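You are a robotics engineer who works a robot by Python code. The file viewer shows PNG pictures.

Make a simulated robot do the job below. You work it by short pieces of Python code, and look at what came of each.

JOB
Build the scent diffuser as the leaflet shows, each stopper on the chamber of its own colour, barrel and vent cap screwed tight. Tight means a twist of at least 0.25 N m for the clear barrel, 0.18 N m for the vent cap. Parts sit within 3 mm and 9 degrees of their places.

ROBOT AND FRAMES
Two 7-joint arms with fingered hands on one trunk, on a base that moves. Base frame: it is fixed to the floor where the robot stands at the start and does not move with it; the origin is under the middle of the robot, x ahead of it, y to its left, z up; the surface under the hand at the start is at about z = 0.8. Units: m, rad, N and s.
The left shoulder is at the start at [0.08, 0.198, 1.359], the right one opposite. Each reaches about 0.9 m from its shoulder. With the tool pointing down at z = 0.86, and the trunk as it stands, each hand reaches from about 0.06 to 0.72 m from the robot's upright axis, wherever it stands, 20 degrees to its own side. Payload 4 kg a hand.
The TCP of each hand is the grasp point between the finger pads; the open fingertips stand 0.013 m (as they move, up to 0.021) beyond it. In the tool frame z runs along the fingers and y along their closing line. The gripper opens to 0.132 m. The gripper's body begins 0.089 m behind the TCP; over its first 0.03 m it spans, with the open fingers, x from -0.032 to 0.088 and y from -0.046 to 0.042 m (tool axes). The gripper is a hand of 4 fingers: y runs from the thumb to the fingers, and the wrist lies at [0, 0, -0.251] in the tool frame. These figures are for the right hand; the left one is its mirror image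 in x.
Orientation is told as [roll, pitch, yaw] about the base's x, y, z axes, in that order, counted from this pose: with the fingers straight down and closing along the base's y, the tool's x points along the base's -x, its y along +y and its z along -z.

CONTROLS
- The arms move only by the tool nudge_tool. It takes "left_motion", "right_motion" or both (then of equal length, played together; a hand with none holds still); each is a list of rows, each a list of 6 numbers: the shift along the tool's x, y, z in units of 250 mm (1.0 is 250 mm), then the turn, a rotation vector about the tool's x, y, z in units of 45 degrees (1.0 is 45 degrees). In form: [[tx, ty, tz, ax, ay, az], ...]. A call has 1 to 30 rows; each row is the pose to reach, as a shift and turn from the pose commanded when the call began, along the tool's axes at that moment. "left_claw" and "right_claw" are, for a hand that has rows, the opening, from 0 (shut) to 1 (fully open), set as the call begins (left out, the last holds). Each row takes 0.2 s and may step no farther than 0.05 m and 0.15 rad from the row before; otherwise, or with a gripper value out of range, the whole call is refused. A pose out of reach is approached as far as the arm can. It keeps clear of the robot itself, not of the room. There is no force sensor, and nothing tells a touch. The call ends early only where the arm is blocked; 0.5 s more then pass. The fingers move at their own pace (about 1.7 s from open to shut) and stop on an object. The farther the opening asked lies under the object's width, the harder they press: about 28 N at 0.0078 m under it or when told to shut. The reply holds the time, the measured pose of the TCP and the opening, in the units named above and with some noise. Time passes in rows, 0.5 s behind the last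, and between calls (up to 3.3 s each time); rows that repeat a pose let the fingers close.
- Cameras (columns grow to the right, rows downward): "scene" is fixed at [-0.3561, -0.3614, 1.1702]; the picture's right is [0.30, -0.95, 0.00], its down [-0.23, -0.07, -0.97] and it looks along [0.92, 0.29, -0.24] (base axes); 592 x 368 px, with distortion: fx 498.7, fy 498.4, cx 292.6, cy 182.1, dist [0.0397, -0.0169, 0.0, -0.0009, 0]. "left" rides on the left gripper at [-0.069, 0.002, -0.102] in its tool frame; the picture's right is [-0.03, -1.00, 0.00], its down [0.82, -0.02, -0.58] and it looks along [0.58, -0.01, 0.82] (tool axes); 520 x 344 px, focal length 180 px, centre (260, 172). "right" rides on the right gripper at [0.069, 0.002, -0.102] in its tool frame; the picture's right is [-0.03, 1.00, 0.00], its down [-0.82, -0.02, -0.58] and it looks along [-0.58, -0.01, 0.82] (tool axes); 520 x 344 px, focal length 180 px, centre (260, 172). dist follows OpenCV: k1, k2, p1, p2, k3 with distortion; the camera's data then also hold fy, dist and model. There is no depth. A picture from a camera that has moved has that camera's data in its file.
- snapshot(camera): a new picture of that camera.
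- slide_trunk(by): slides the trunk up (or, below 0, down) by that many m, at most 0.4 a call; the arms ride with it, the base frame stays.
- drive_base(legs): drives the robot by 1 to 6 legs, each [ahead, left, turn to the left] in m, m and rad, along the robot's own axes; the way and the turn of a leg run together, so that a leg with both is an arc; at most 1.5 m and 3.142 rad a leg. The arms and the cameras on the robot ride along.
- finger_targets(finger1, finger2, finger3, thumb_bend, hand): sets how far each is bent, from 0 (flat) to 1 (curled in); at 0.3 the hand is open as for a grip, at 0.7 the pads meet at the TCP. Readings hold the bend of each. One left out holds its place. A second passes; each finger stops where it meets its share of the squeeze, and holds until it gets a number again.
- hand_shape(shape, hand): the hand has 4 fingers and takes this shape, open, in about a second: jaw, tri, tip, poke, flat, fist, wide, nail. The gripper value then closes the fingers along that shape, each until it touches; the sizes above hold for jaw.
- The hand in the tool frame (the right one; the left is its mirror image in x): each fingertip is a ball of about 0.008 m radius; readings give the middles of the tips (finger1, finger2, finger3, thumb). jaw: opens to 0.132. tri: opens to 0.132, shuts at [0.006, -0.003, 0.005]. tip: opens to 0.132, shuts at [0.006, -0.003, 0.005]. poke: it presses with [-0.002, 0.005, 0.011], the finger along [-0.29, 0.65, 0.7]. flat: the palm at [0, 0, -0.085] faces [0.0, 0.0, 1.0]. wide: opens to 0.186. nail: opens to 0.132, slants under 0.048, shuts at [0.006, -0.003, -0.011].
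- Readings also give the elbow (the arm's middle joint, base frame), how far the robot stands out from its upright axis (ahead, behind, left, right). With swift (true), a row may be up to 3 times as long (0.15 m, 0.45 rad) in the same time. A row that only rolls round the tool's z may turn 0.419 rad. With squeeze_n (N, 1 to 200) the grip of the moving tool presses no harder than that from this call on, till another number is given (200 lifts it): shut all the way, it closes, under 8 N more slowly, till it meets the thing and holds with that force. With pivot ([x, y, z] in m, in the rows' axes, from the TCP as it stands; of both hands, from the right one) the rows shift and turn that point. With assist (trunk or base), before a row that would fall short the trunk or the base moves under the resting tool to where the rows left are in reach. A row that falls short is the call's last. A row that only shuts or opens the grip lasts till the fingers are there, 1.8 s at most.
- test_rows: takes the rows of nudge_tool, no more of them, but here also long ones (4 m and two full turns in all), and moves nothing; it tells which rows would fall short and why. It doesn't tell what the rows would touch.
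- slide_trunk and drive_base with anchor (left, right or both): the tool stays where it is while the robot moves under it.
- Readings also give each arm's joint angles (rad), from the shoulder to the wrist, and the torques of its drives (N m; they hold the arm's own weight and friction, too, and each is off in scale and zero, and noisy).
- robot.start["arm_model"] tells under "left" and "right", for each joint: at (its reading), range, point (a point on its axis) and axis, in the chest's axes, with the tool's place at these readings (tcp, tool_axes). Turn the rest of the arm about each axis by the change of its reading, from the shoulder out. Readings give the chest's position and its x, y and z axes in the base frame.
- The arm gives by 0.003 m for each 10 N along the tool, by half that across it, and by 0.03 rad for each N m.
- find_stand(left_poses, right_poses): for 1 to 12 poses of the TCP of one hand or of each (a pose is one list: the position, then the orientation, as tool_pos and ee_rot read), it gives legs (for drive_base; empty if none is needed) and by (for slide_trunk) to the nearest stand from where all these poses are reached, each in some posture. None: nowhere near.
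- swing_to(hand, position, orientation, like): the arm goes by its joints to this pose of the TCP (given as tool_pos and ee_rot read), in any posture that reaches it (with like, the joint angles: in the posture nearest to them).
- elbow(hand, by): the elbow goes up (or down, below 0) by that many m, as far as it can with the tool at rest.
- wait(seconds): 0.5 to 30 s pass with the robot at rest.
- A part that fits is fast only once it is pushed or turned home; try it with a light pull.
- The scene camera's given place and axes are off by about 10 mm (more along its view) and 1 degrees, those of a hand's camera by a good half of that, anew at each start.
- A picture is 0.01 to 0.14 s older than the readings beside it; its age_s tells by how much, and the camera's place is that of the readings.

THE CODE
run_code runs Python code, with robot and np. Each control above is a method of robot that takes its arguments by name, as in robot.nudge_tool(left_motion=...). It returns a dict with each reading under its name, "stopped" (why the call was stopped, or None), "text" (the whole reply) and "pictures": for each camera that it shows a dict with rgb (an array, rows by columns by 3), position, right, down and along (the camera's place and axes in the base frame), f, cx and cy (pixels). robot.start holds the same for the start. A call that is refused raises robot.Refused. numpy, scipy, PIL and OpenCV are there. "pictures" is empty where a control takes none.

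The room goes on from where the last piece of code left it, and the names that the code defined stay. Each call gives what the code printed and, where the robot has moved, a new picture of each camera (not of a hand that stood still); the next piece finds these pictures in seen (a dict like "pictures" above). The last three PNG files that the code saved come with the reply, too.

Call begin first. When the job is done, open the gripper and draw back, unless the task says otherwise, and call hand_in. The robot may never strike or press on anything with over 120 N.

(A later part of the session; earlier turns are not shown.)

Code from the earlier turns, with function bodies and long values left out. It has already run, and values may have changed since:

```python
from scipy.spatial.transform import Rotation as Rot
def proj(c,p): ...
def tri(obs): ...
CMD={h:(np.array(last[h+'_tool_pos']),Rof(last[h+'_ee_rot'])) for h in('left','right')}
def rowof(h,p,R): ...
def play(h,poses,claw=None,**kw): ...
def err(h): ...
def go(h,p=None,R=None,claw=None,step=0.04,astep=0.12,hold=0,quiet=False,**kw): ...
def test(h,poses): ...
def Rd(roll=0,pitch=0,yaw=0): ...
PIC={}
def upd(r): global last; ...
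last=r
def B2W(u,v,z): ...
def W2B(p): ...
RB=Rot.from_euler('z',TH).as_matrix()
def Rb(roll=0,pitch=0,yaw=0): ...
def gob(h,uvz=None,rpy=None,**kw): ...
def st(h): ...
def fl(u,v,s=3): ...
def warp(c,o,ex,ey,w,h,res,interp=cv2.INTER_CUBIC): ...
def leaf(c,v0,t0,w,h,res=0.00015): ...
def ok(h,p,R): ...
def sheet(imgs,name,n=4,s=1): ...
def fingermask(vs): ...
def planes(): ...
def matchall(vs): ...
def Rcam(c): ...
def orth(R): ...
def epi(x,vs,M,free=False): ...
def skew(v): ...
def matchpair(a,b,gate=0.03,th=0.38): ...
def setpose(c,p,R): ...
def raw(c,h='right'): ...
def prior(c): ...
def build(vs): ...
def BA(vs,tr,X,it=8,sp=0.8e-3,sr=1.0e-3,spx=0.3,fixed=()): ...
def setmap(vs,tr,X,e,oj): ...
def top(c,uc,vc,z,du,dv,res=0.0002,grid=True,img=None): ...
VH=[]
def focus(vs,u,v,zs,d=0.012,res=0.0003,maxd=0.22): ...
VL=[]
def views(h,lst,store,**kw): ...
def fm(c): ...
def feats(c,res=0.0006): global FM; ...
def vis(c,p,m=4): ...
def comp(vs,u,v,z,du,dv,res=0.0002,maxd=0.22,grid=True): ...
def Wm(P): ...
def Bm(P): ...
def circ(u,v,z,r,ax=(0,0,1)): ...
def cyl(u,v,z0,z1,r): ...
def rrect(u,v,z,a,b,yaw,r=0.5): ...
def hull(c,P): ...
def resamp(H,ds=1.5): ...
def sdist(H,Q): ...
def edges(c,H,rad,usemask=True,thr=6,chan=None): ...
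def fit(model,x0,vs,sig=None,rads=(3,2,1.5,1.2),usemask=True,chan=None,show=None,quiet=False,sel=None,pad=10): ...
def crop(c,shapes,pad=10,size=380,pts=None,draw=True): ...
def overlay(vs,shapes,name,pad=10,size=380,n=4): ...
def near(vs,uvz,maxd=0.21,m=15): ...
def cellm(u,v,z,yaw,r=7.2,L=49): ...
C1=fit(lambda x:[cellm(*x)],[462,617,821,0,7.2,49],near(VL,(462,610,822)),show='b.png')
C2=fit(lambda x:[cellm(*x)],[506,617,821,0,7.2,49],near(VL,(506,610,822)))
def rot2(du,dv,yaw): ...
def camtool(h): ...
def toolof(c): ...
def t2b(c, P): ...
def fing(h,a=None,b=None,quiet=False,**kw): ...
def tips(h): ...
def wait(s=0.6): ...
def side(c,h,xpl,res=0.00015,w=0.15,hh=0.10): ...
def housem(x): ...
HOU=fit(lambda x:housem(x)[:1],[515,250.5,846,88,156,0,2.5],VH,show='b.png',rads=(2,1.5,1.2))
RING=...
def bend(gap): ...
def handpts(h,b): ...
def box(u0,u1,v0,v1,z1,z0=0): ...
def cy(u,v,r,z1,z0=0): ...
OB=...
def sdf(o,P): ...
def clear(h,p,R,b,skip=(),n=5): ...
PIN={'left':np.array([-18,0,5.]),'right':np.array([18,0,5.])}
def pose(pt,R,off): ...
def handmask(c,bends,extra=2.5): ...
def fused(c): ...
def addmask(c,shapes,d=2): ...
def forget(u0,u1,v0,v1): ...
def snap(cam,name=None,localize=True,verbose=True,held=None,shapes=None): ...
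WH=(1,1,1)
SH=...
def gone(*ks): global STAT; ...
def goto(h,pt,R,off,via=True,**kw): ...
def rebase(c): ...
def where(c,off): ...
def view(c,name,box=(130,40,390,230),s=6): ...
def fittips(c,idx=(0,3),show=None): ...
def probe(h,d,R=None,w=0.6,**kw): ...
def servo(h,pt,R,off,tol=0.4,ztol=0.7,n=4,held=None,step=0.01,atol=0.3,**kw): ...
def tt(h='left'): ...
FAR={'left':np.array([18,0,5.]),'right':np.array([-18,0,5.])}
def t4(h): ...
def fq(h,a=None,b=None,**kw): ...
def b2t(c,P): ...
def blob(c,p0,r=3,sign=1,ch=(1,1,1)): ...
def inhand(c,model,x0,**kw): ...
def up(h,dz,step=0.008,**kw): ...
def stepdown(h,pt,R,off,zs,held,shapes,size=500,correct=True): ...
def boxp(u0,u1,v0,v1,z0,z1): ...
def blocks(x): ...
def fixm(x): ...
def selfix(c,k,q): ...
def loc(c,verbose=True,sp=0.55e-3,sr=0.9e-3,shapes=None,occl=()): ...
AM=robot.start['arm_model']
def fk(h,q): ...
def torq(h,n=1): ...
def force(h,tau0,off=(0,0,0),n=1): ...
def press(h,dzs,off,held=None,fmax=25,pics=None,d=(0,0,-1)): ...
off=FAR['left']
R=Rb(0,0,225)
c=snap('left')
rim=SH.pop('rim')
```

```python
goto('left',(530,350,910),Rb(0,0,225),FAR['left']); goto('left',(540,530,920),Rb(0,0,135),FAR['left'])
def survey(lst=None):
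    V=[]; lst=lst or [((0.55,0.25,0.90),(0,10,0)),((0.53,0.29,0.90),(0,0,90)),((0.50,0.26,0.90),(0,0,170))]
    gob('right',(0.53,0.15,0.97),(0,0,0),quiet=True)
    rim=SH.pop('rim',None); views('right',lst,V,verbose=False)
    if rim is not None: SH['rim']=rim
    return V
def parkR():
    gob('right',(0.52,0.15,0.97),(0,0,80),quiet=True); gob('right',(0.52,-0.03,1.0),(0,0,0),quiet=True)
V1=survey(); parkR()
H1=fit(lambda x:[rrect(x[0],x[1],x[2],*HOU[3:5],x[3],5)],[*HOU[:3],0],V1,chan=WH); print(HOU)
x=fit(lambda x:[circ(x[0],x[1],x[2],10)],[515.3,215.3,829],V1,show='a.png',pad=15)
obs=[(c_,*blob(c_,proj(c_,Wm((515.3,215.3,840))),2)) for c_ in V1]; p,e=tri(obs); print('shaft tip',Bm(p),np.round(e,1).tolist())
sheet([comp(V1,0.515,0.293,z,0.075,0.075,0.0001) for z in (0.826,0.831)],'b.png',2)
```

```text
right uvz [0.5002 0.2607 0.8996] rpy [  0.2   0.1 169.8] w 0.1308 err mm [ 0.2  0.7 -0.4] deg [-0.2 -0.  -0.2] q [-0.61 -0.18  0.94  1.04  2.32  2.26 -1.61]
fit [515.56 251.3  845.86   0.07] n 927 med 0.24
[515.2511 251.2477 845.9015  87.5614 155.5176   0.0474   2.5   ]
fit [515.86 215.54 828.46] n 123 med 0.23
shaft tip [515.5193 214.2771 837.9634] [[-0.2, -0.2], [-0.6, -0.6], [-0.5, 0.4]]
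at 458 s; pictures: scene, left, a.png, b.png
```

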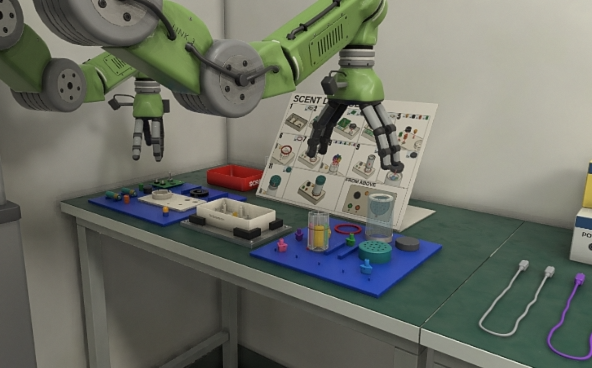

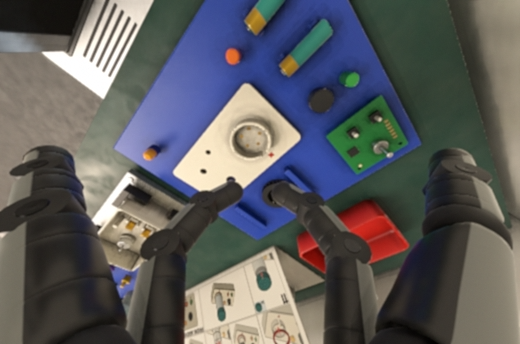

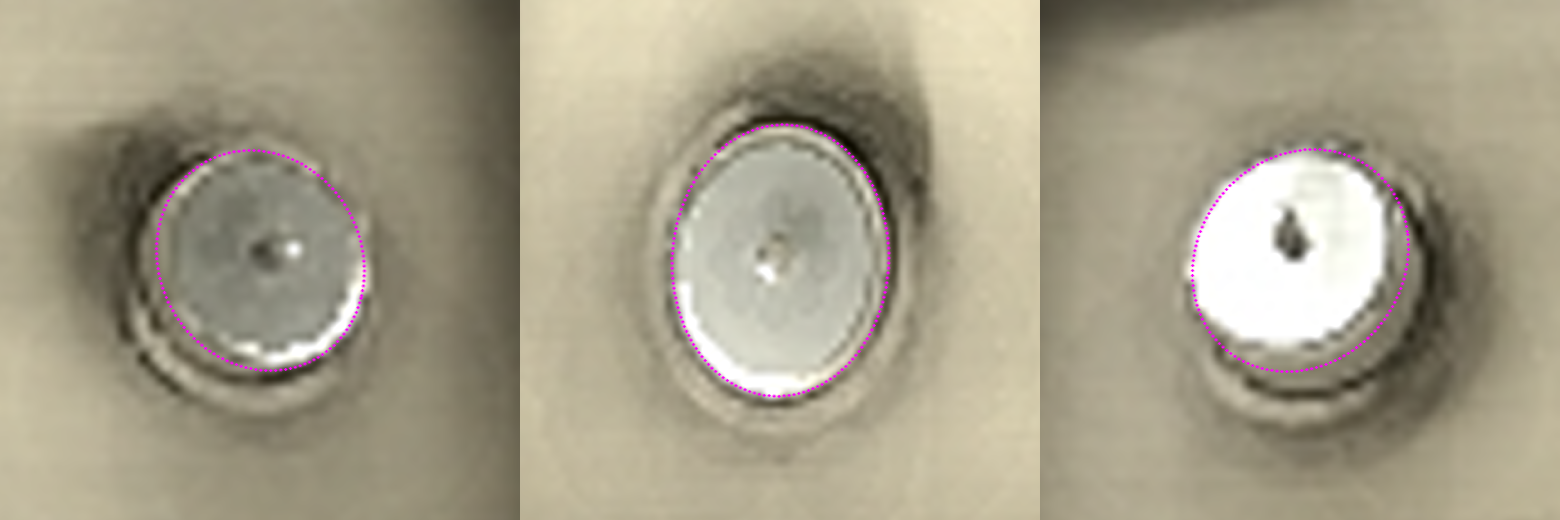

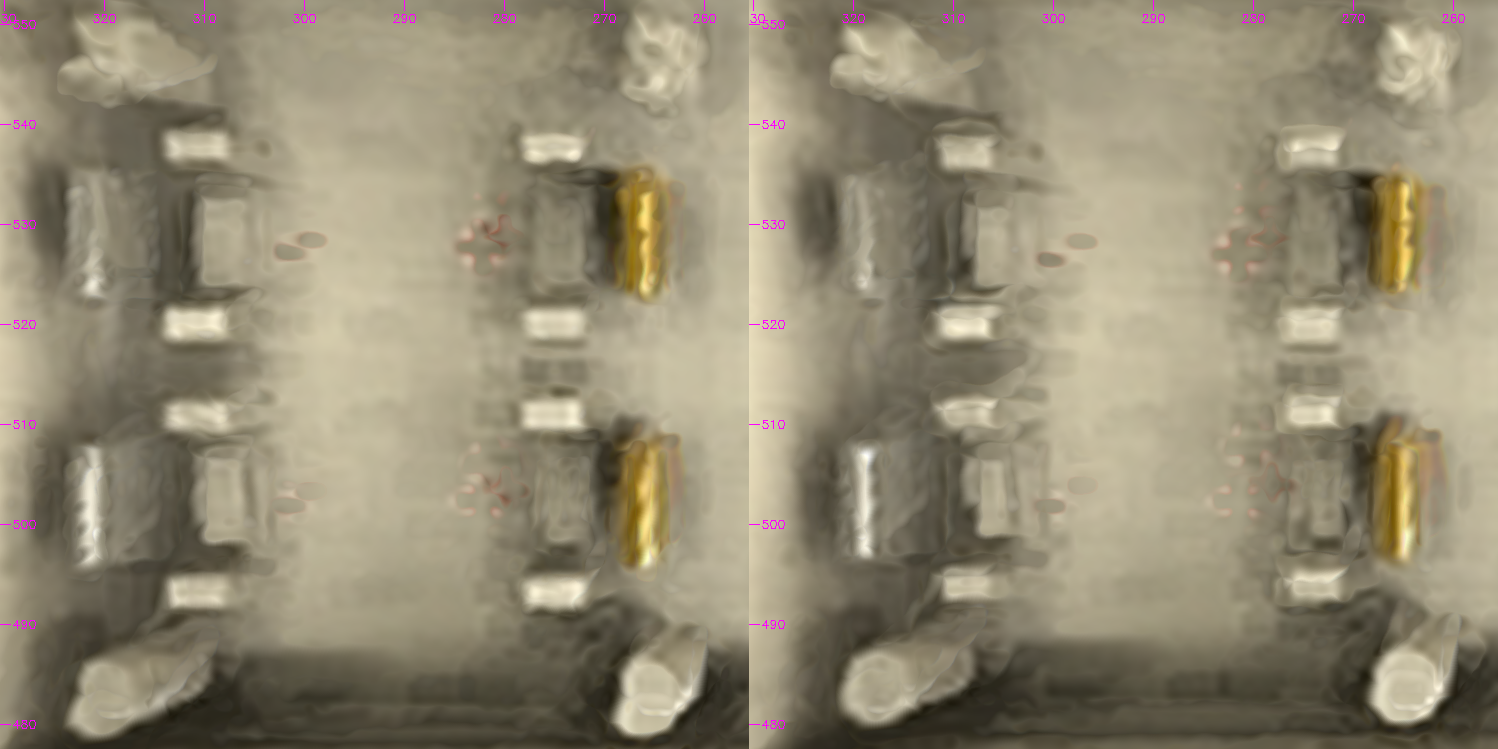

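```python
HC=H1[:2].copy(); SH['rim']=(rrect(*H1[:3],*HOU[3:5],H1[3],5),WH)
YE=(0.7,0.3,-1)
G=fit(lambda x:[boxp(x[0]-x[1],x[0]+x[1],x[2],x[3],815,x[4]),boxp(x[5]-x[1],x[5]+x[1],x[2],x[3],815,x[4])],[528.4,6,265.3,267.3,831,502],VH,chan=YE,rads=(2,1.5,1.2),show='a.png')
zs=np.arange(0.82,0.84,0.0005); print(focus(VH,0.502,0.319,zs,0.006),focus(VH,0.528,0.319,zs,0.006))
ims=[comp(VH,0.515,0.293,z,0.05,0.07,0.0001) for z in (0.830,0.832)]+[comp(VL,0.484,0.617,z,0.05+0.02,0.07,0.0001)[:500] for z in (0.8195,0.813)]
sheet(ims,'b.png',2)
```

```text
fit [528.82   5.54 264.92 267.48 830.04 501.75] n 469 med 0.2
(np.float64(0.82), np.float64(0.75), 9) (np.float64(0.82), np.float64(0.77), 8)
at 458 s; pictures: a.png, b.png
```

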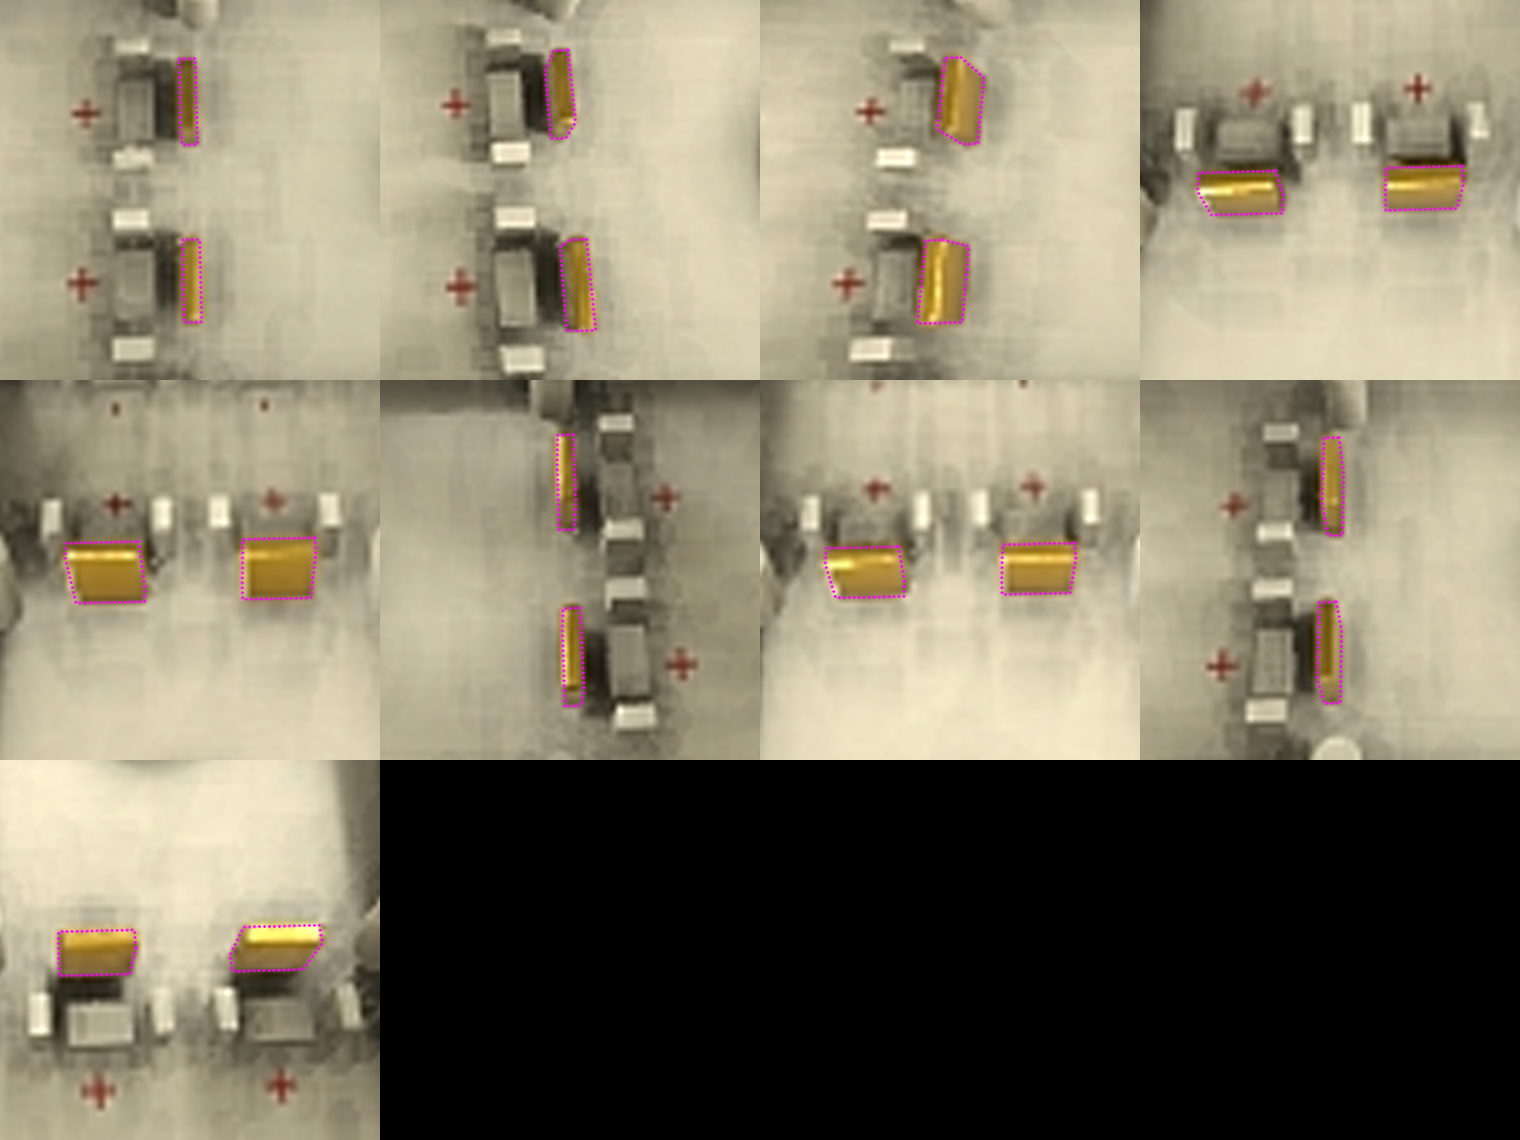

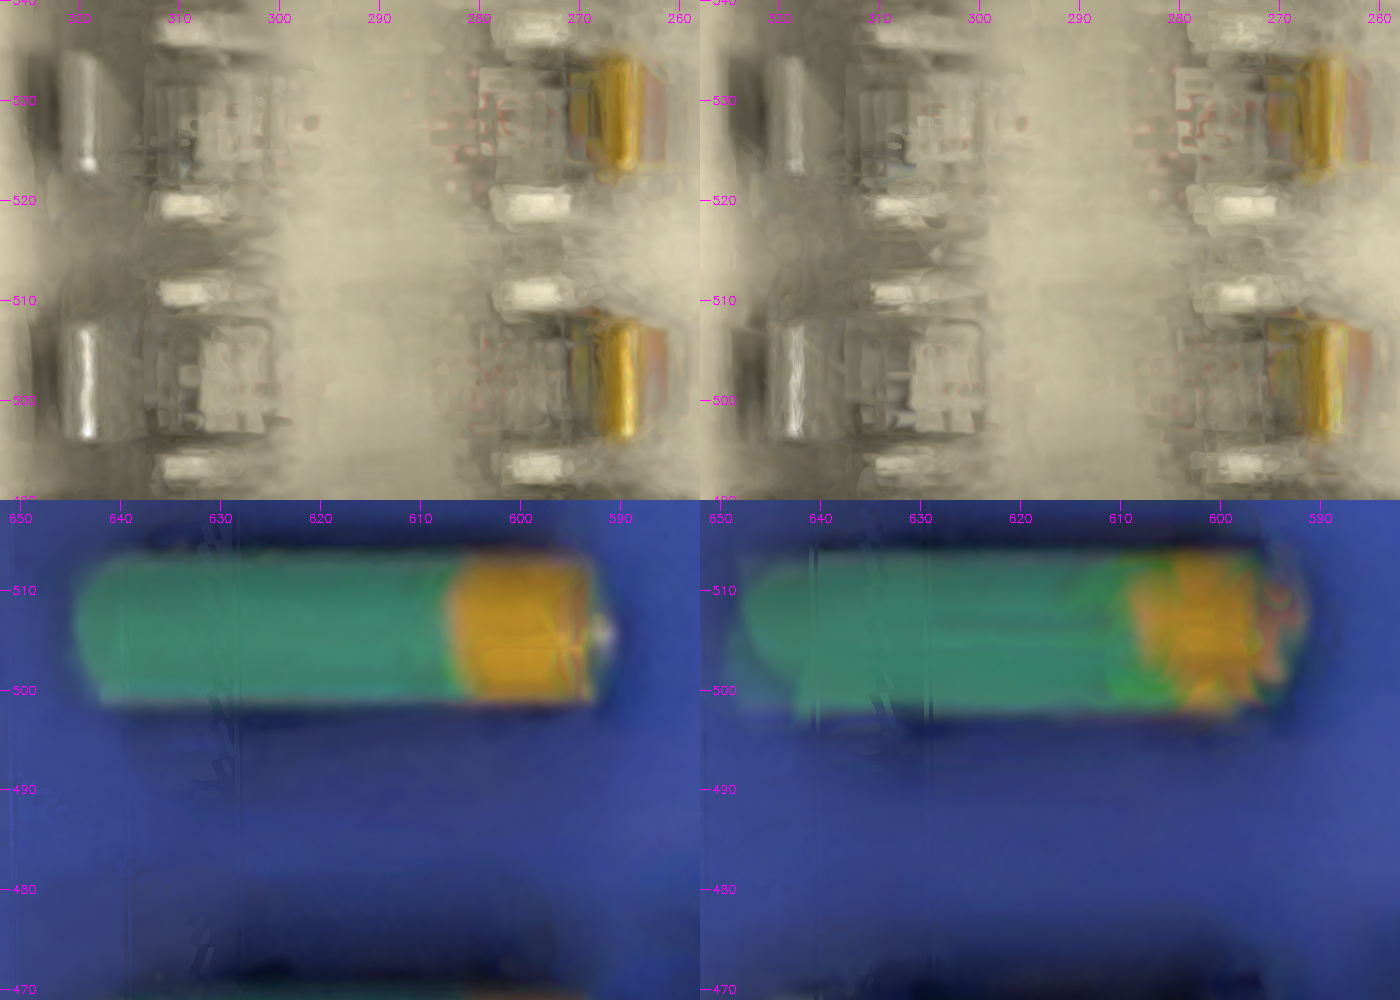

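```python
def mind(h,p,R,b,skip=()):
    P,Rr,N=handpts(h,b); Q=Bm(p+(P*1e-3)@R.T); best=(99,)
    for k,o in OB.items():
        if k in skip: continue
        d=sdf(o,Q)-Rr; best=min(best,(round(float(d.min()),1),k,N[int(d.argmin())]))
    return best
def sdf(o,P):
    if o[0]=='b': q=np.maximum(o[1]-P,P-o[2])
    elif o[0]=='h': q=np.c_[np.hypot(P[:,0]-o[1],P[:,2]-o[2])-o[3],np.maximum(o[4]-P[:,1],P[:,1]-o[5])]
    else: q=np.c_[np.hypot(P[:,0]-o[1],P[:,1]-o[2])-o[3],np.maximum(o[4]-P[:,2],P[:,2]-o[5])]
    return np.linalg.norm(np.maximum(q,0),axis=1)+np.minimum(q.max(1),0)
def Rv(deg): return RB@Rot.from_euler('y',deg,degrees=True).as_matrix()@RB.T
OB['cell1']=('h',C1[0],C1[2],7.25,592,642);OB['cell2']=('h',C2[0],C2[2],7.25,592,642)
b=bend(16)
for second in (0,1):
  for u,sg in ((529.05,-1),(502.05,1)):
    if second: OB['other']=('h',1031.1-u,825,7.25,268,318)
    for nm,off,bb,yaw in (('far',FAR['left'],[0,b,b,0],270),('near',PIN['left'],[b,0.15,0.15,b],270 if sg>0 else 90)):
        out=[]
        for roll in (0,5,10,15,20,25):
            R=Rv(sg*roll)@Rb(0,0,yaw)
            for z in np.arange(850,824,-0.5):
                m=mind('left',*pose((u,293.6,z),R,off+[0,0,3.5]),bb)
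                if m[0]<0.7: break
            out.append((roll,z+0.5,m[1]+':'+m[2]))
        print(second,u,nm,out)
    OB.pop('other',None)
```

```text
0 529.05 far [(0, np.float64(843.0), 'wF:f2d'), (5, np.float64(840.5), 'wF:f2d'), (10, np.float64(837.0), 'wF:f2d'), (15, np.float64(833.0), 'wF:f2d'), (20, np.float64(833.0), 'mat:thd'), (25, np.float64(842.0), 'mat:thd')]
0 529.05 near [(0, np.float64(840.5), 'wF:thd'), (5, np.float64(837.0), 'wF:thd'), (10, np.float64(832.0), 'wF:thd'), (15, np.float64(830.0), 'mat:f2nail'), (20, np.float64(838.5), 'mat:f2nail'), (25, np.float64(846.5), 'mat:f2nail')]
0 502.05 far [(0, np.float64(842.5), 'wN:f3d'), (5, np.float64(839.5), 'wN:f3d'), (10, np.float64(836.0), 'wN:f3d'), (15, np.float64(832.0), 'wN:f3d'), (20, np.float64(833.0), 'mat:f1d'), (25, np.float64(842.0), 'mat:f1d')]
0 502.05 near [(0, np.float64(839.5), 'wN:thd'), (5, np.float64(835.5), 'wN:thd'), (10, np.float64(830.5), 'wN:thd'), (15, np.float64(830.0), 'mat:f2nail'), (20, np.float64(838.5), 'mat:f2nail'), (25, np.float64(846.5), 'mat:f2nail')]
1 529.05 far [(0, np.float64(843.0), 'wF:f2d'), (5, np.float64(840.5), 'wF:f2d'), (10, np.float64(837.0), 'wF:f2d'), (15, np.float64(838.0), 'other:f3d'), (20, np.float64(840.0), 'other:f3d'), (25, np.float64(842.0), 'mat:thd')]
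1 529.05 near [(0, np.float64(840.5), 'wF:thd'), (5, np.float64(837.0), 'wF:thd'), (10, np.float64(836.5), 'other:f1d'), (15, np.float64(838.0), 'other:f1d'), (20, np.float64(840.0), 'other:f1d'), (25, np.float64(846.5), 'mat:f2nail')]
1 502.05 far [(0, np.float64(842.5), 'wN:f3d'), (5, np.float64(839.5), 'wN:f3d'), (10, np.float64(836.5), 'other:f2d'), (15, np.float64(838.0), 'other:f2d'), (20, np.float64(840.0), 'other:f2d'), (25, np.float64(842.0), 'mat:f1d')]
1 502.05 near [(0, np.float64(839.5), 'wN:thd'), (5, np.float64(835.5), 'wN:thd'), (10, np.float64(836.5), 'other:f1d'), (15, np.float64(838.0), 'other:f1d'), (20, np.float64(840.0), 'other:f1d'), (25, np.float64(846.5), 'mat:f2nail')]
at 458 s; pictures: none, as the robot has not moved
```

```python
off=FAR['left']; R=Rb(0,0,270)
def pick(h,pt,R,off,pair,b0,bs,name=None,hover=22,skip=(),tol=0.45):
    kw=lambda b:(dict(b=b) if pair=='far' else dict(a=b))
    fing(h,quiet=True,**kw(b0)); 
    goto(h,(pt[0],pt[1],pt[2]+hover+25),R,off,step=0.025)
    c=servo(h,(pt[0],pt[1],pt[2]+hover),R,off,tol=1.0,ztol=1.5,n=2)
    c=servo(h,(pt[0],pt[1],pt[2]+4),R,off,tol=1.0,ztol=1.5,n=2)
    c=servo(h,pt,R,off,tol=tol,n=5); t4(h); PIC['pre']=c
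    for b in bs: fq(h,**kw(b))
    c=snap(h,name); return c
b=bend(20); clear('left',*pose((C2[0],616.3,C2[2]+3.5),R,off),[0,b,b,0],['cell2'])
goto('left',(520,560,900),Rb(0,0,200),off); goto('left',(506,616,890),R,off)
g=pick('left',(C2[0],616.3,C2[2]+3.5),R,off,'far',0.635,[0.648,0.658,0.668,0.685],'c_grip')
view(g,'a.png',(150,90,370,250),7)
```

```text
clear [(3.6, 'mat', 'f2nail'), (6.4, 'cell1', 'f3m'), (8.2, 'knob', 'f2d'), (11.4, 'pcb', 'f1d'), (13.1, 'green', 'f2m')]
  servo err [-3.33  0.99 -0.21] [-0.3   0.09  0.12]
  servo err [-0.09 -0.41  0.13] [0.18 0.42 0.1 ]
  servo err [ 1.32  0.5  -0.06] [-0.03 -0.23  0.16]
  servo err [-0.33 -0.04  0.37] [ 0.02 -0.19  0.15]
  servo err [-0.88  0.35  0.51] [-0.38  0.23 -0.4 ]
  servo err [ 0.82 -0.37 -1.  ] [-0.07 -0.06  0.05]
  servo err [0.   0.22 0.45] [0.32 0.27 0.16]
  servo err [-0.18  0.59  0.69] [ 0.21 -0.39  0.11]
  servo err [-0.84 -0.59 -0.96] [-0.08  0.09  0.07]
    [0.0, 0.63, 0.63, 0.25] [[-18.6, 105.6, -13.8], [18.4, 19.8, 5.1], [18.2, -19.6, 5.2], [-17.9, -101.1, -10.7]] gaps near 190.7 far 23.4
    [0.0, 0.64, 0.64, 0.25] [[-18.6, 105.6, -13.8], [18.9, 18.5, 4.1], [18.2, -18.5, 4.7], [-17.9, -101.1, -10.7]] gaps near 190.7 far 21.0
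    [0.0, 0.65, 0.65, 0.25] [[-18.6, 105.6, -13.8], [18.1, 16.8, 4.6], [18.0, -15.2, 5.0], [-17.9, -101.1, -10.7]] gaps near 190.7 far 16.0
    [0.0, 0.66, 0.66, 0.26] [[-18.6, 105.6, -13.8], [18.4, 15.3, 5.3], [18.1, -15.1, 4.5], [-17.9, -101.1, -10.7]] gaps near 190.7 far 14.4
    [0.0, 0.67, 0.67, 0.26] [[-18.6, 105.6, -13.8], [18.2, 12.3, 5.8], [17.7, -13.3, 6.0], [-17.9, -101.1, -10.7]] gaps near 190.7 far 9.6
loc left pts 0 / 2 edges 344 / 459 shift [ 0.8 -0.3  0.3] [ 1.   0.4 -0.3]
at 478 s; pictures: scene, left, a.png
```

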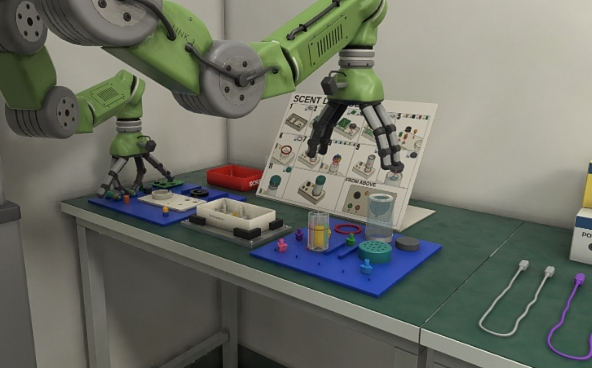

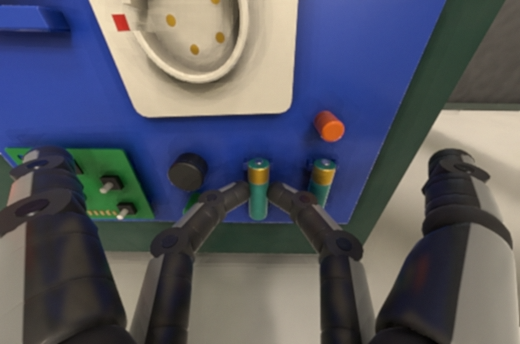

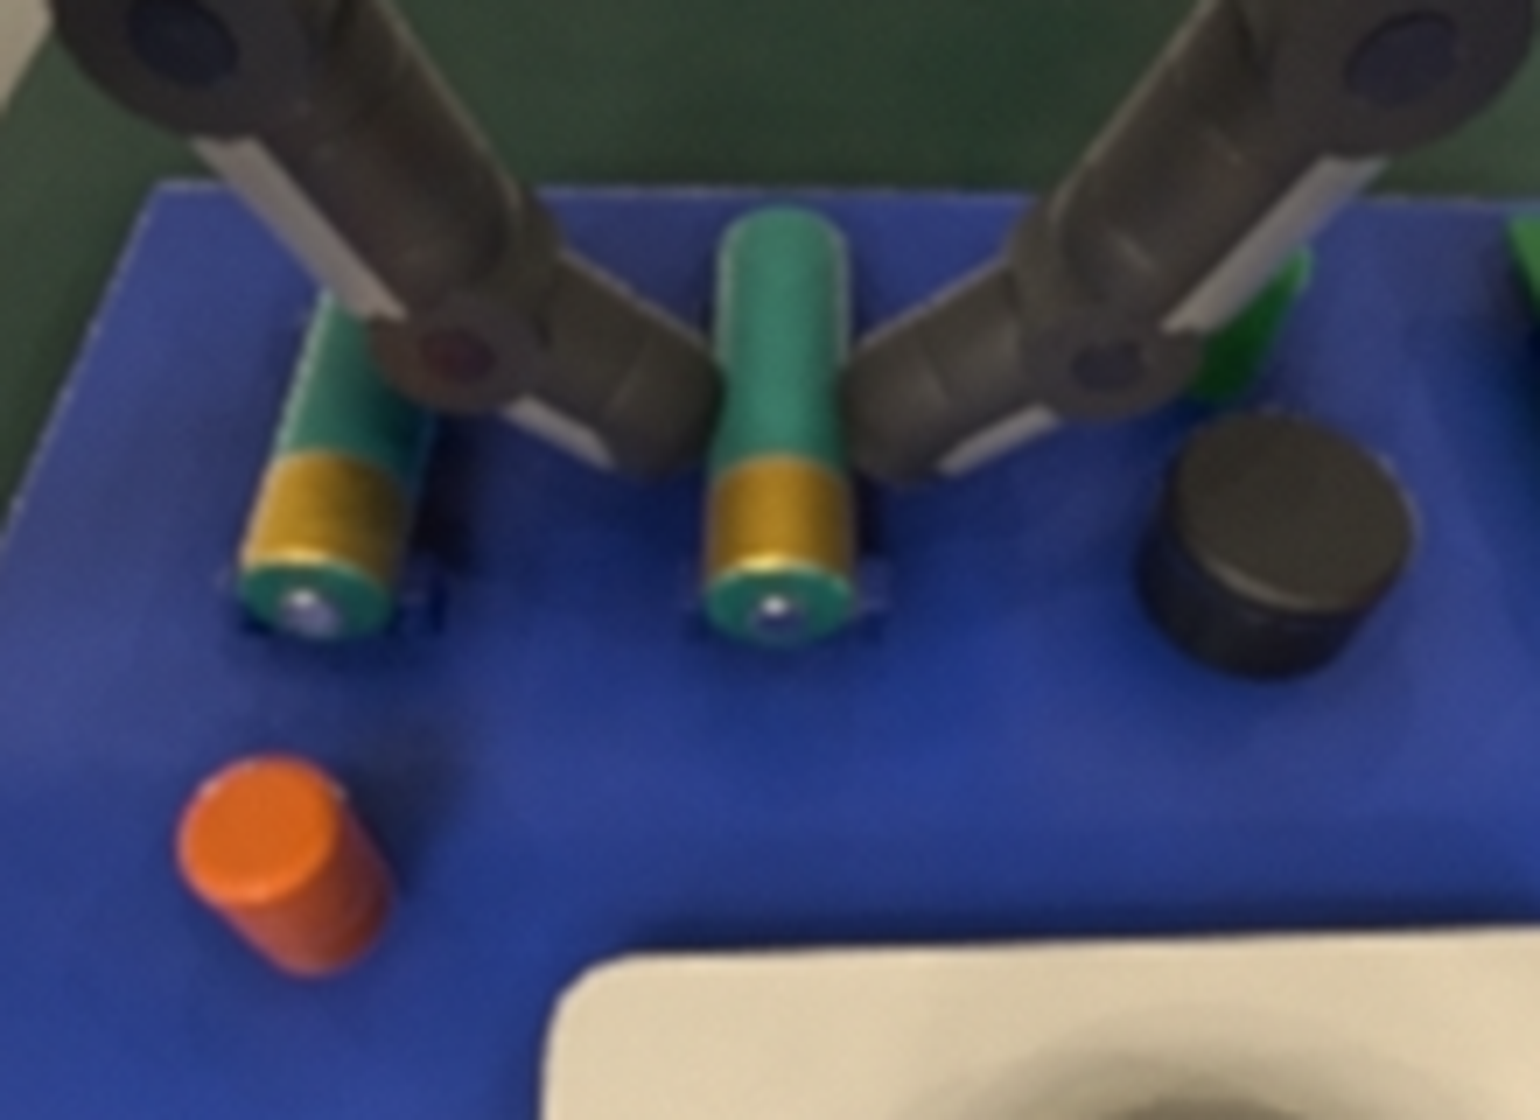

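```python
def cellt(x,y,z,yaw,pit,r=7.25,L=48.4,s0=None,s1=None):
    a=Rot.from_euler('zy',[yaw,pit],degrees=True).apply([1,0,0]); c0=np.array([x,y,z])
    s0=-L/2 if s0 is None else s0; s1=L/2 if s1 is None else s1
    return np.vstack([circ(*(c0+a*s0),r,a),circ(*(c0+a*s1),r,a)])
t0=b2t(g,C2[:3]); print(t0)
def cellfit(c,x0,zsig=0.3):
    return fit(lambda x:[t2b(c,cellt(*x))],x0,[c],sig=[5,5,zsig,5,5],usemask=False,rads=(2.5,1.5,1.2))
ch=cellfit(g,[*t0,0,0])
gone('cell2'); up('left',8,0.004); up('left',22); wait(); t4('left')
c=snap('left'); ch2=cellfit(c,ch)
sheet([crop(k,[t2b(k,cellt(*ch))],size=700) for k in(g,c)],'a.png',2)
```

```text
[19.3316  0.6032  7.7949]
fit [19.71 -0.6   7.83 -0.01 -1.74] n 84 med 0.23
    [0.0, 0.68, 0.66, 0.26] [[-18.6, 105.6, -13.8], [18.0, 12.3, 4.9], [18.2, -13.8, 5.6], [-17.9, -101.1, -10.7]] gaps near 190.7 far 10.1
loc left pts 4 / 4 edges 389 / 462 shift [-0.4 -0.3  0.1] [ 0.2  0.4 -0.8]
fit [19.67 -1.3   7.9   0.1  -1.4 ] n 83 med 0.25
at 481 s; pictures: scene, left, a.png
```

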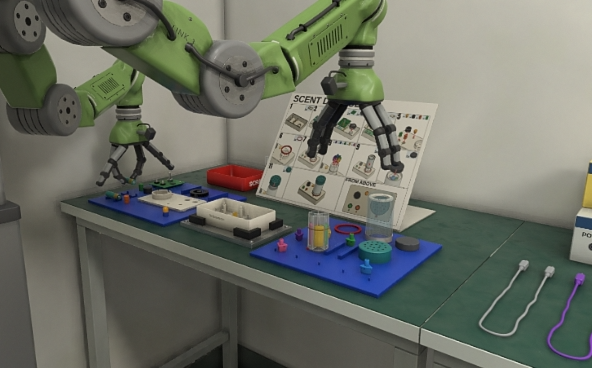

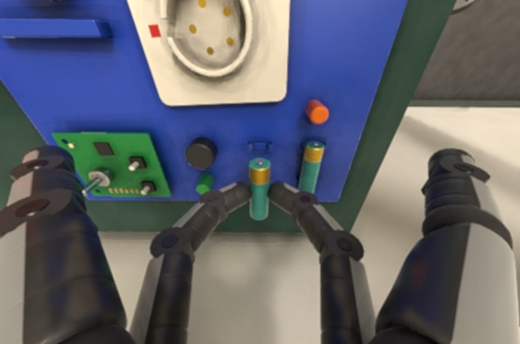

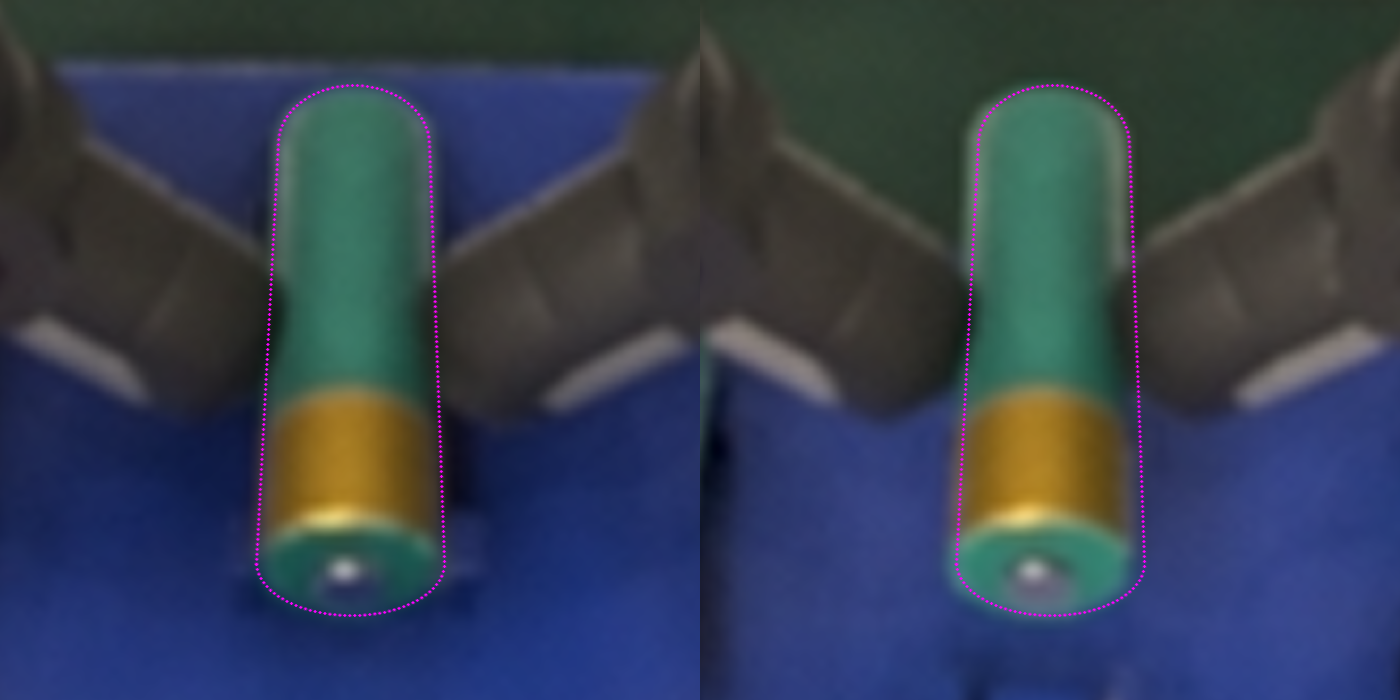

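```python
def servo(h,pt,R,off,tol=0.4,ztol=0.7,n=6,held=None,step=0.01,atol=0.5,gain=0.75,w=0.5,inh=None,**kw):
    r=goto(h,pt,R,off,step=step,**kw)
    for i in range(n):
        wait(w); c=snap(h,verbose=False,held=held)
        if inh is not None: off=inh(c)
        p,Rt=toolof(c); e=where(c,off)-np.array(pt); rv=Rot.from_matrix(Rt@R.T).as_rotvec(); er=np.degrees(RB.T@rv)
        print('  servo err',np.round(e,2),np.round(er,2))
        good=np.abs(e[:2]).max()<tol and abs(e[2])<ztol and np.abs(er).max()<atol
        if r.get('stopped') or np.abs(e).max()>6: print('  large error'); CMD[h]=(p,Rt); break
        if good or i==n-1: 
            CMD[h]=(pose(np.array(pt)+e*0.5,R,off)[0],R); break
        Rn=Rot.from_rotvec(rv*0.7).as_matrix()@R if np.abs(er).max()>=atol else R
        CMD[h]=pose(np.array(pt)+e*(gain if np.abs(e).max()<2 else 1),Rn,off)
        r=goto(h,pt,R,off,step=step)
    c['good']=good; return c
off=np.array([19.5,-1.3,7.85]); held=[cellt(*off,0,0,8,52)]
goto('left',(520,560,885),Rb(0,0,270),off)
R=Rv(-15)@Rb(0,0,270); T=(HC[0]+13.5,293.65)
goto('left',(*T,900),R,off)
c=servo('left',(*T,865),R,off,tol=1,ztol=1.5,held=held,n=3)
c=servo('left',(*T,843),R,off,tol=0.35,ztol=1,held=held,n=8)
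ch2=cellfit(c,[*off,0,-1.5])
def goldm(): return [boxp(u-5.54,u+5.54,264.9,267.4,815,830) for u in (HC[0]+13.5,HC[0]-13.5)]
def silvm(): return [boxp(u-5.54,u+5.54,318.3,320.8,829,830) for u in (HC[0]+13.5,HC[0]-13.5)]
def clipm(): return [boxp(HC[0]+du-1.4,HC[0]+du+1.4,v-3,v+3,825.9,826) for du in(-22.4,-4.5,4.5,22.4) for v in (275,310.7)]
sh=[t2b(c,cellt(*off,0,0))]+goldm()+silvm()+clipm()
sheet([crop(c,sh,size=800),crop(c,sh,size=800,draw=False)],'a.png',2)
```

```text
servo err [-1.    1.11  0.27] [-0.25 -0.   -0.12]
  servo err [ 0.47 -0.16 -0.35] [-0.22  0.02 -0.12]
  servo err [-1.09 -0.41  0.32] [-0.21 -0.03 -0.11]
  servo err [-0.2  -0.95 -0.18] [-0.16 -0.01 -0.11]
  servo err [-0.2  -0.93 -0.22] [-0.15  0.   -0.11]
  servo err [ 0.24 -0.22  0.24] [-0.15  0.03 -0.14]
fit [19.5  -1.22  7.96  0.23 -3.26] n 66 med 0.28
at 491 s; pictures: scene, left, a.png
```

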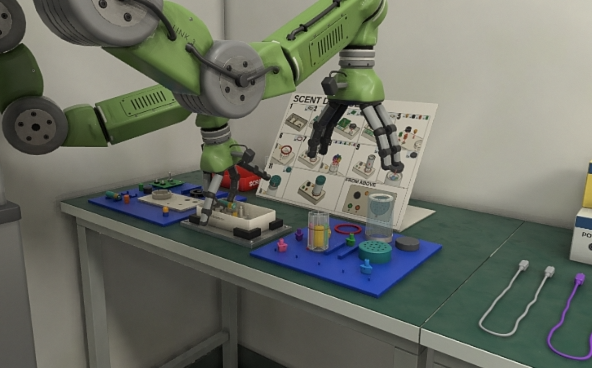

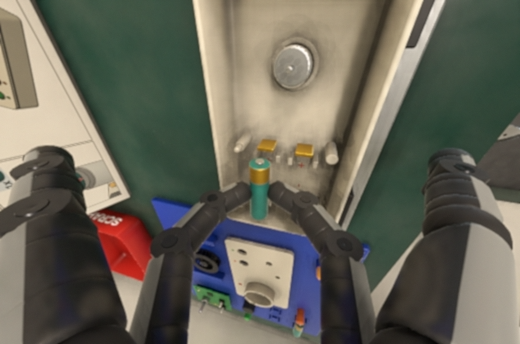

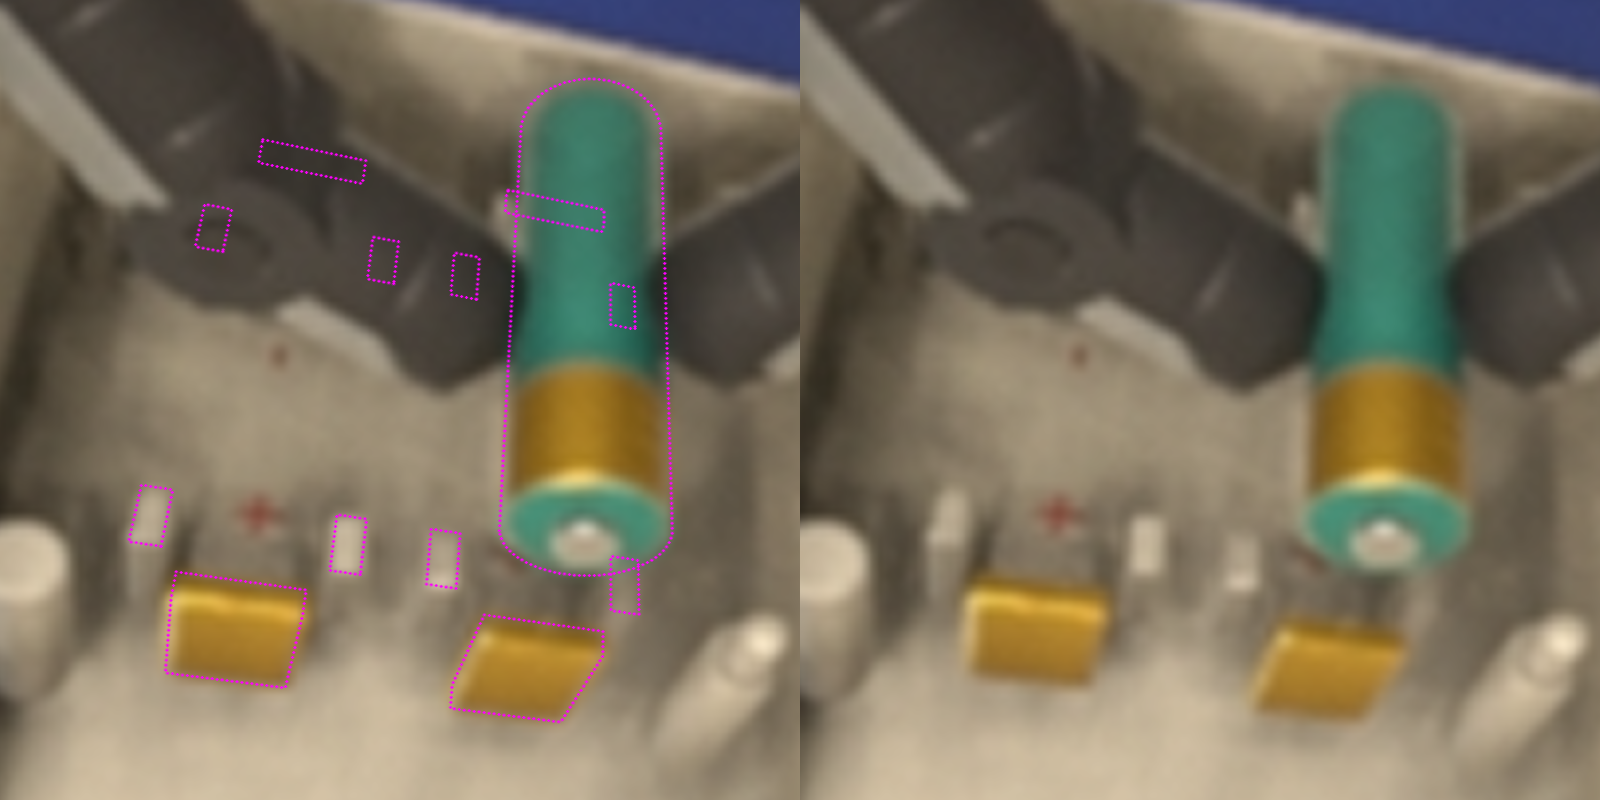

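```python
SH['gold1']=(goldm()[0],YE);SH['gold2']=(goldm()[1],YE)
T=(HC[0]+13.3,293.5)
c=servo('left',(*T,838.5),R,off,tol=0.4,ztol=1,held=held,step=0.003)
tau0=torq('left',2)
c=servo('left',(*T,834.2),R,off,tol=0.35,ztol=0.8,held=held,step=0.002); print(force('left',tau0,off,2)); t4('left')
ch2=cellfit(c,[*off,0,-1.5])
sh=[t2b(c,cellt(*off,0,0))]+goldm()
sheet([crop(c,sh,size=800),crop(c,sh,size=800,draw=False)],'a.png',2)
```

```text
servo err [-0.15  0.93  0.84] [-0.16 -0.01 -0.12]
  servo err [-0.08 -0.13 -0.71] [-0.13  0.04 -0.12]
  servo err [ 0.13 -0.66 -0.52] [-0.15  0.01 -0.11]
  servo err [ 0.18 -0.66 -0.51] [-0.16  0.01 -0.12]
  servo err [0.11 1.13 0.17] [-0.18 -0.   -0.14]
  servo err [0.09 1.12 0.17] [-0.19 -0.01 -0.14]
  servo err [-0.17 -0.97 -0.88] [-0.17  0.05 -0.13]
  servo err [ 0.14 -0.5  -0.53] [-0.17  0.06 -0.13]
[-0.0555  0.0041  0.2735]
    [0.0, 0.68, 0.66, 0.26] [[-18.6, 105.6, -13.8], [18.0, 12.3, 4.9], [18.2, -13.8, 5.6], [-17.9, -101.1, -10.7]] gaps near 190.7 far 10.1
fit [19.29 -1.65  7.86  1.7  -3.39] n 48 med 0.22
at 500 s; pictures: scene, left, a.png
```

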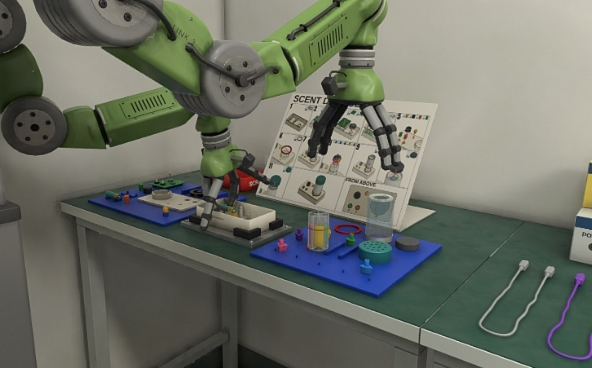

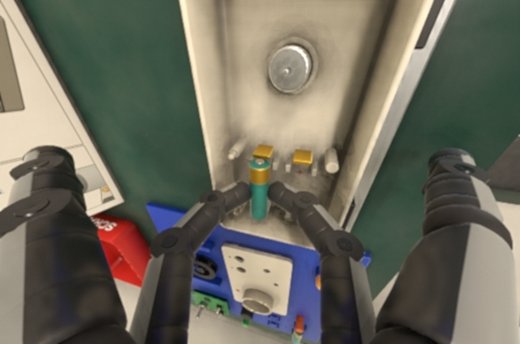

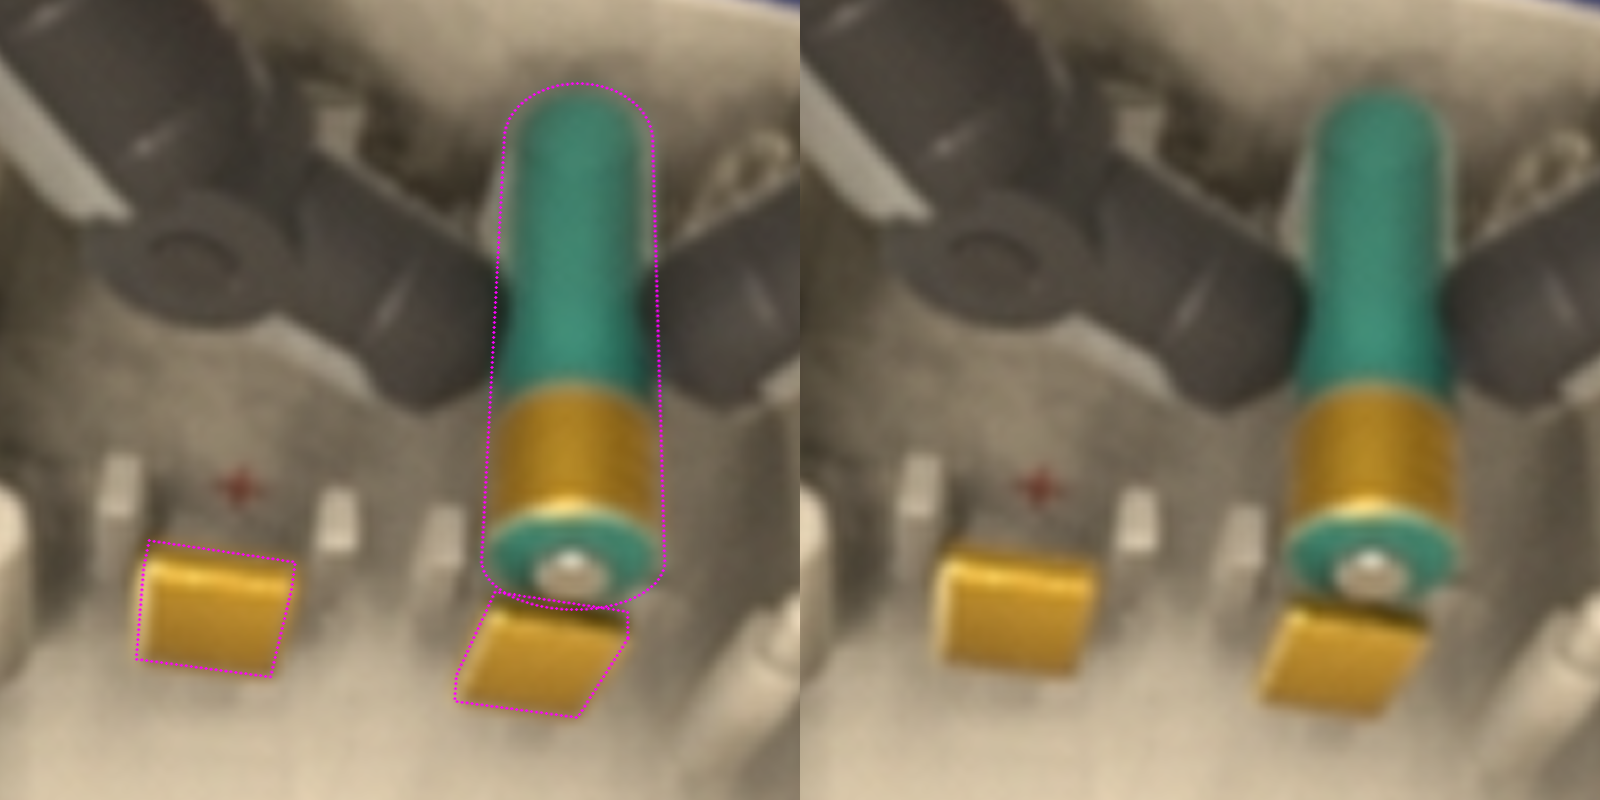

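```python
def pr(h,d,off,held=None,hold=0,w=0.5,label=''):
    p0,R0_=CMD[h]; go(h,p0+Wm(d),quiet=True,hold=hold)
    if w: wait(w)
    c=snap(h,verbose=False,held=held)
    cm=Bm(CMD[h][0]+CMD[h][1]@np.array(off)*1e-3)
    print(label,d,'cmd',np.round(cm,2),'at',np.round(where(c,off),2),'err',np.round(where(c,off)-cm,2),np.round(last[h+'_joint angles'],3))
    return c
c=pr('left',(0,0,6),off,held)
for i in range(6): c=pr('left',(0,0.4,0),off,held)
for i in range(6): c=pr('left',(0,-0.4,0),off,held)
print('with holds')
for i in range(4): c=pr('left',(0,0.4,0),off,held,hold=8)
for i in range(4): c=pr('left',(0,-0.4,0),off,held,hold=8)
```

```text
(0, 0, 6) cmd [528.93 293.25 839.93] at [529.01 293.25 839.95] err [ 0.07 -0.    0.01] [-0.431 -0.072  0.127  1.784  2.398  1.95   2.93 ]
 (0, 0.4, 0) cmd [528.93 293.65 839.93] at [528.63 294.45 840.32] err [-0.3   0.8   0.39] [-0.428 -0.075  0.127  1.787  2.398  1.951  2.927]
 (0, 0.4, 0) cmd [528.93 294.05 839.93] at [528.62 294.44 840.34] err [-0.31  0.39  0.41] [-0.428 -0.075  0.127  1.787  2.398  1.951  2.927]
 (0, 0.4, 0) cmd [528.93 294.45 839.93] at [528.91 294.87 840.72] err [-0.02  0.42  0.79] [-0.426 -0.075  0.129  1.787  2.398  1.953  2.923]
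 (0, 0.4, 0) cmd [528.93 294.85 839.93] at [528.9  294.83 840.72] err [-0.03 -0.02  0.78] [-0.426 -0.075  0.129  1.787  2.398  1.953  2.923]
 (0, 0.4, 0) cmd [528.93 295.25 839.93] at [529.2  295.36 841.04] err [0.26 0.11 1.11] [-0.424 -0.073  0.129  1.787  2.398  1.955  2.922]
 (0, 0.4, 0) cmd [528.93 295.65 839.93] at [529.54 295.83 840.44] err [0.6  0.18 0.5 ] [-0.422 -0.073  0.127  1.785  2.4    1.951  2.922]
 (0, -0.4, 0) cmd [528.93 295.25 839.93] at [529.51 295.84 840.43] err [0.58 0.59 0.5 ] [-0.422 -0.073  0.127  1.785  2.4    1.951  2.922]
 (0, -0.4, 0) cmd [528.93 294.85 839.93] at [530.44 295.44 840.82] err [1.5  0.59 0.88] [-0.422 -0.072  0.129  1.784  2.398  1.953  2.922]
 (0, -0.4, 0) cmd [528.93 294.45 839.93] at [529.55 294.58 840.85] err [0.62 0.13 0.91] [-0.426 -0.072  0.129  1.785  2.398  1.953  2.923]
 (0, -0.4, 0) cmd [528.93 294.05 839.93] at [529.65 293.63 840.25] err [ 0.72 -0.42  0.32] [-0.429 -0.07   0.127  1.782  2.398  1.951  2.929]
 (0, -0.4, 0) cmd [528.93 293.65 839.93] at [529.65 293.64 840.24] err [ 0.71 -0.01  0.31] [-0.429 -0.07   0.127  1.782  2.398  1.951  2.927]
 (0, -0.4, 0) cmd [528.93 293.25 839.93] at [529.65 293.6  840.25] err [0.72 0.35 0.31] [-0.429 -0.07   0.127  1.782  2.398  1.951  2.927]
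with holds
 (0, 0.4, 0) cmd [528.93 293.65 839.93] at [529.97 294.04 840.6 ] err [1.03 0.39 0.67] [-0.428 -0.07   0.127  1.782  2.398  1.953  2.925]
 (0, 0.4, 0) cmd [528.93 294.05 839.93] at [528.93 294.74 839.92] err [-0.    0.69 -0.01] [-0.428 -0.073  0.127  1.785  2.4    1.95   2.927]
 (0, 0.4, 0) cmd [528.93 294.45 839.93] at [529.8  294.28 840.34] err [ 0.87 -0.17  0.41] [-0.428 -0.072  0.127  1.784  2.398  1.951  2.925]
 (0, 0.4, 0) cmd [528.93 294.85 839.93] at [529.79 294.28 840.35] err [ 0.86 -0.57  0.41] [-0.428 -0.072  0.127  1.784  2.398  1.951  2.925]
 (0, -0.4, 0) cmd [528.93 294.45 839.93] at [529.79 294.3  840.36] err [ 0.86 -0.15  0.43] [-0.428 -0.072  0.127  1.784  2.398  1.951  2.925]
 (0, -0.4, 0) cmd [528.93 294.05 839.93] at [529.41 293.25 840.08] err [ 0.48 -0.8   0.15] [-0.431 -0.072  0.127  1.782  2.398  1.951  2.929]
 (0, -0.4, 0) cmd [528.93 293.65 839.93] at [529.42 293.27 840.13] err [ 0.49 -0.38  0.19] [-0.431 -0.072  0.127  1.782  2.398  1.951  2.929]
 (0, -0.4, 0) cmd [528.93 293.25 839.93] at [528.9  293.09 840.47] err [-0.04 -0.16  0.53] [-0.431 -0.072  0.129  1.784  2.396  1.953  2.929]
at 531 s; pictures: scene, left
```

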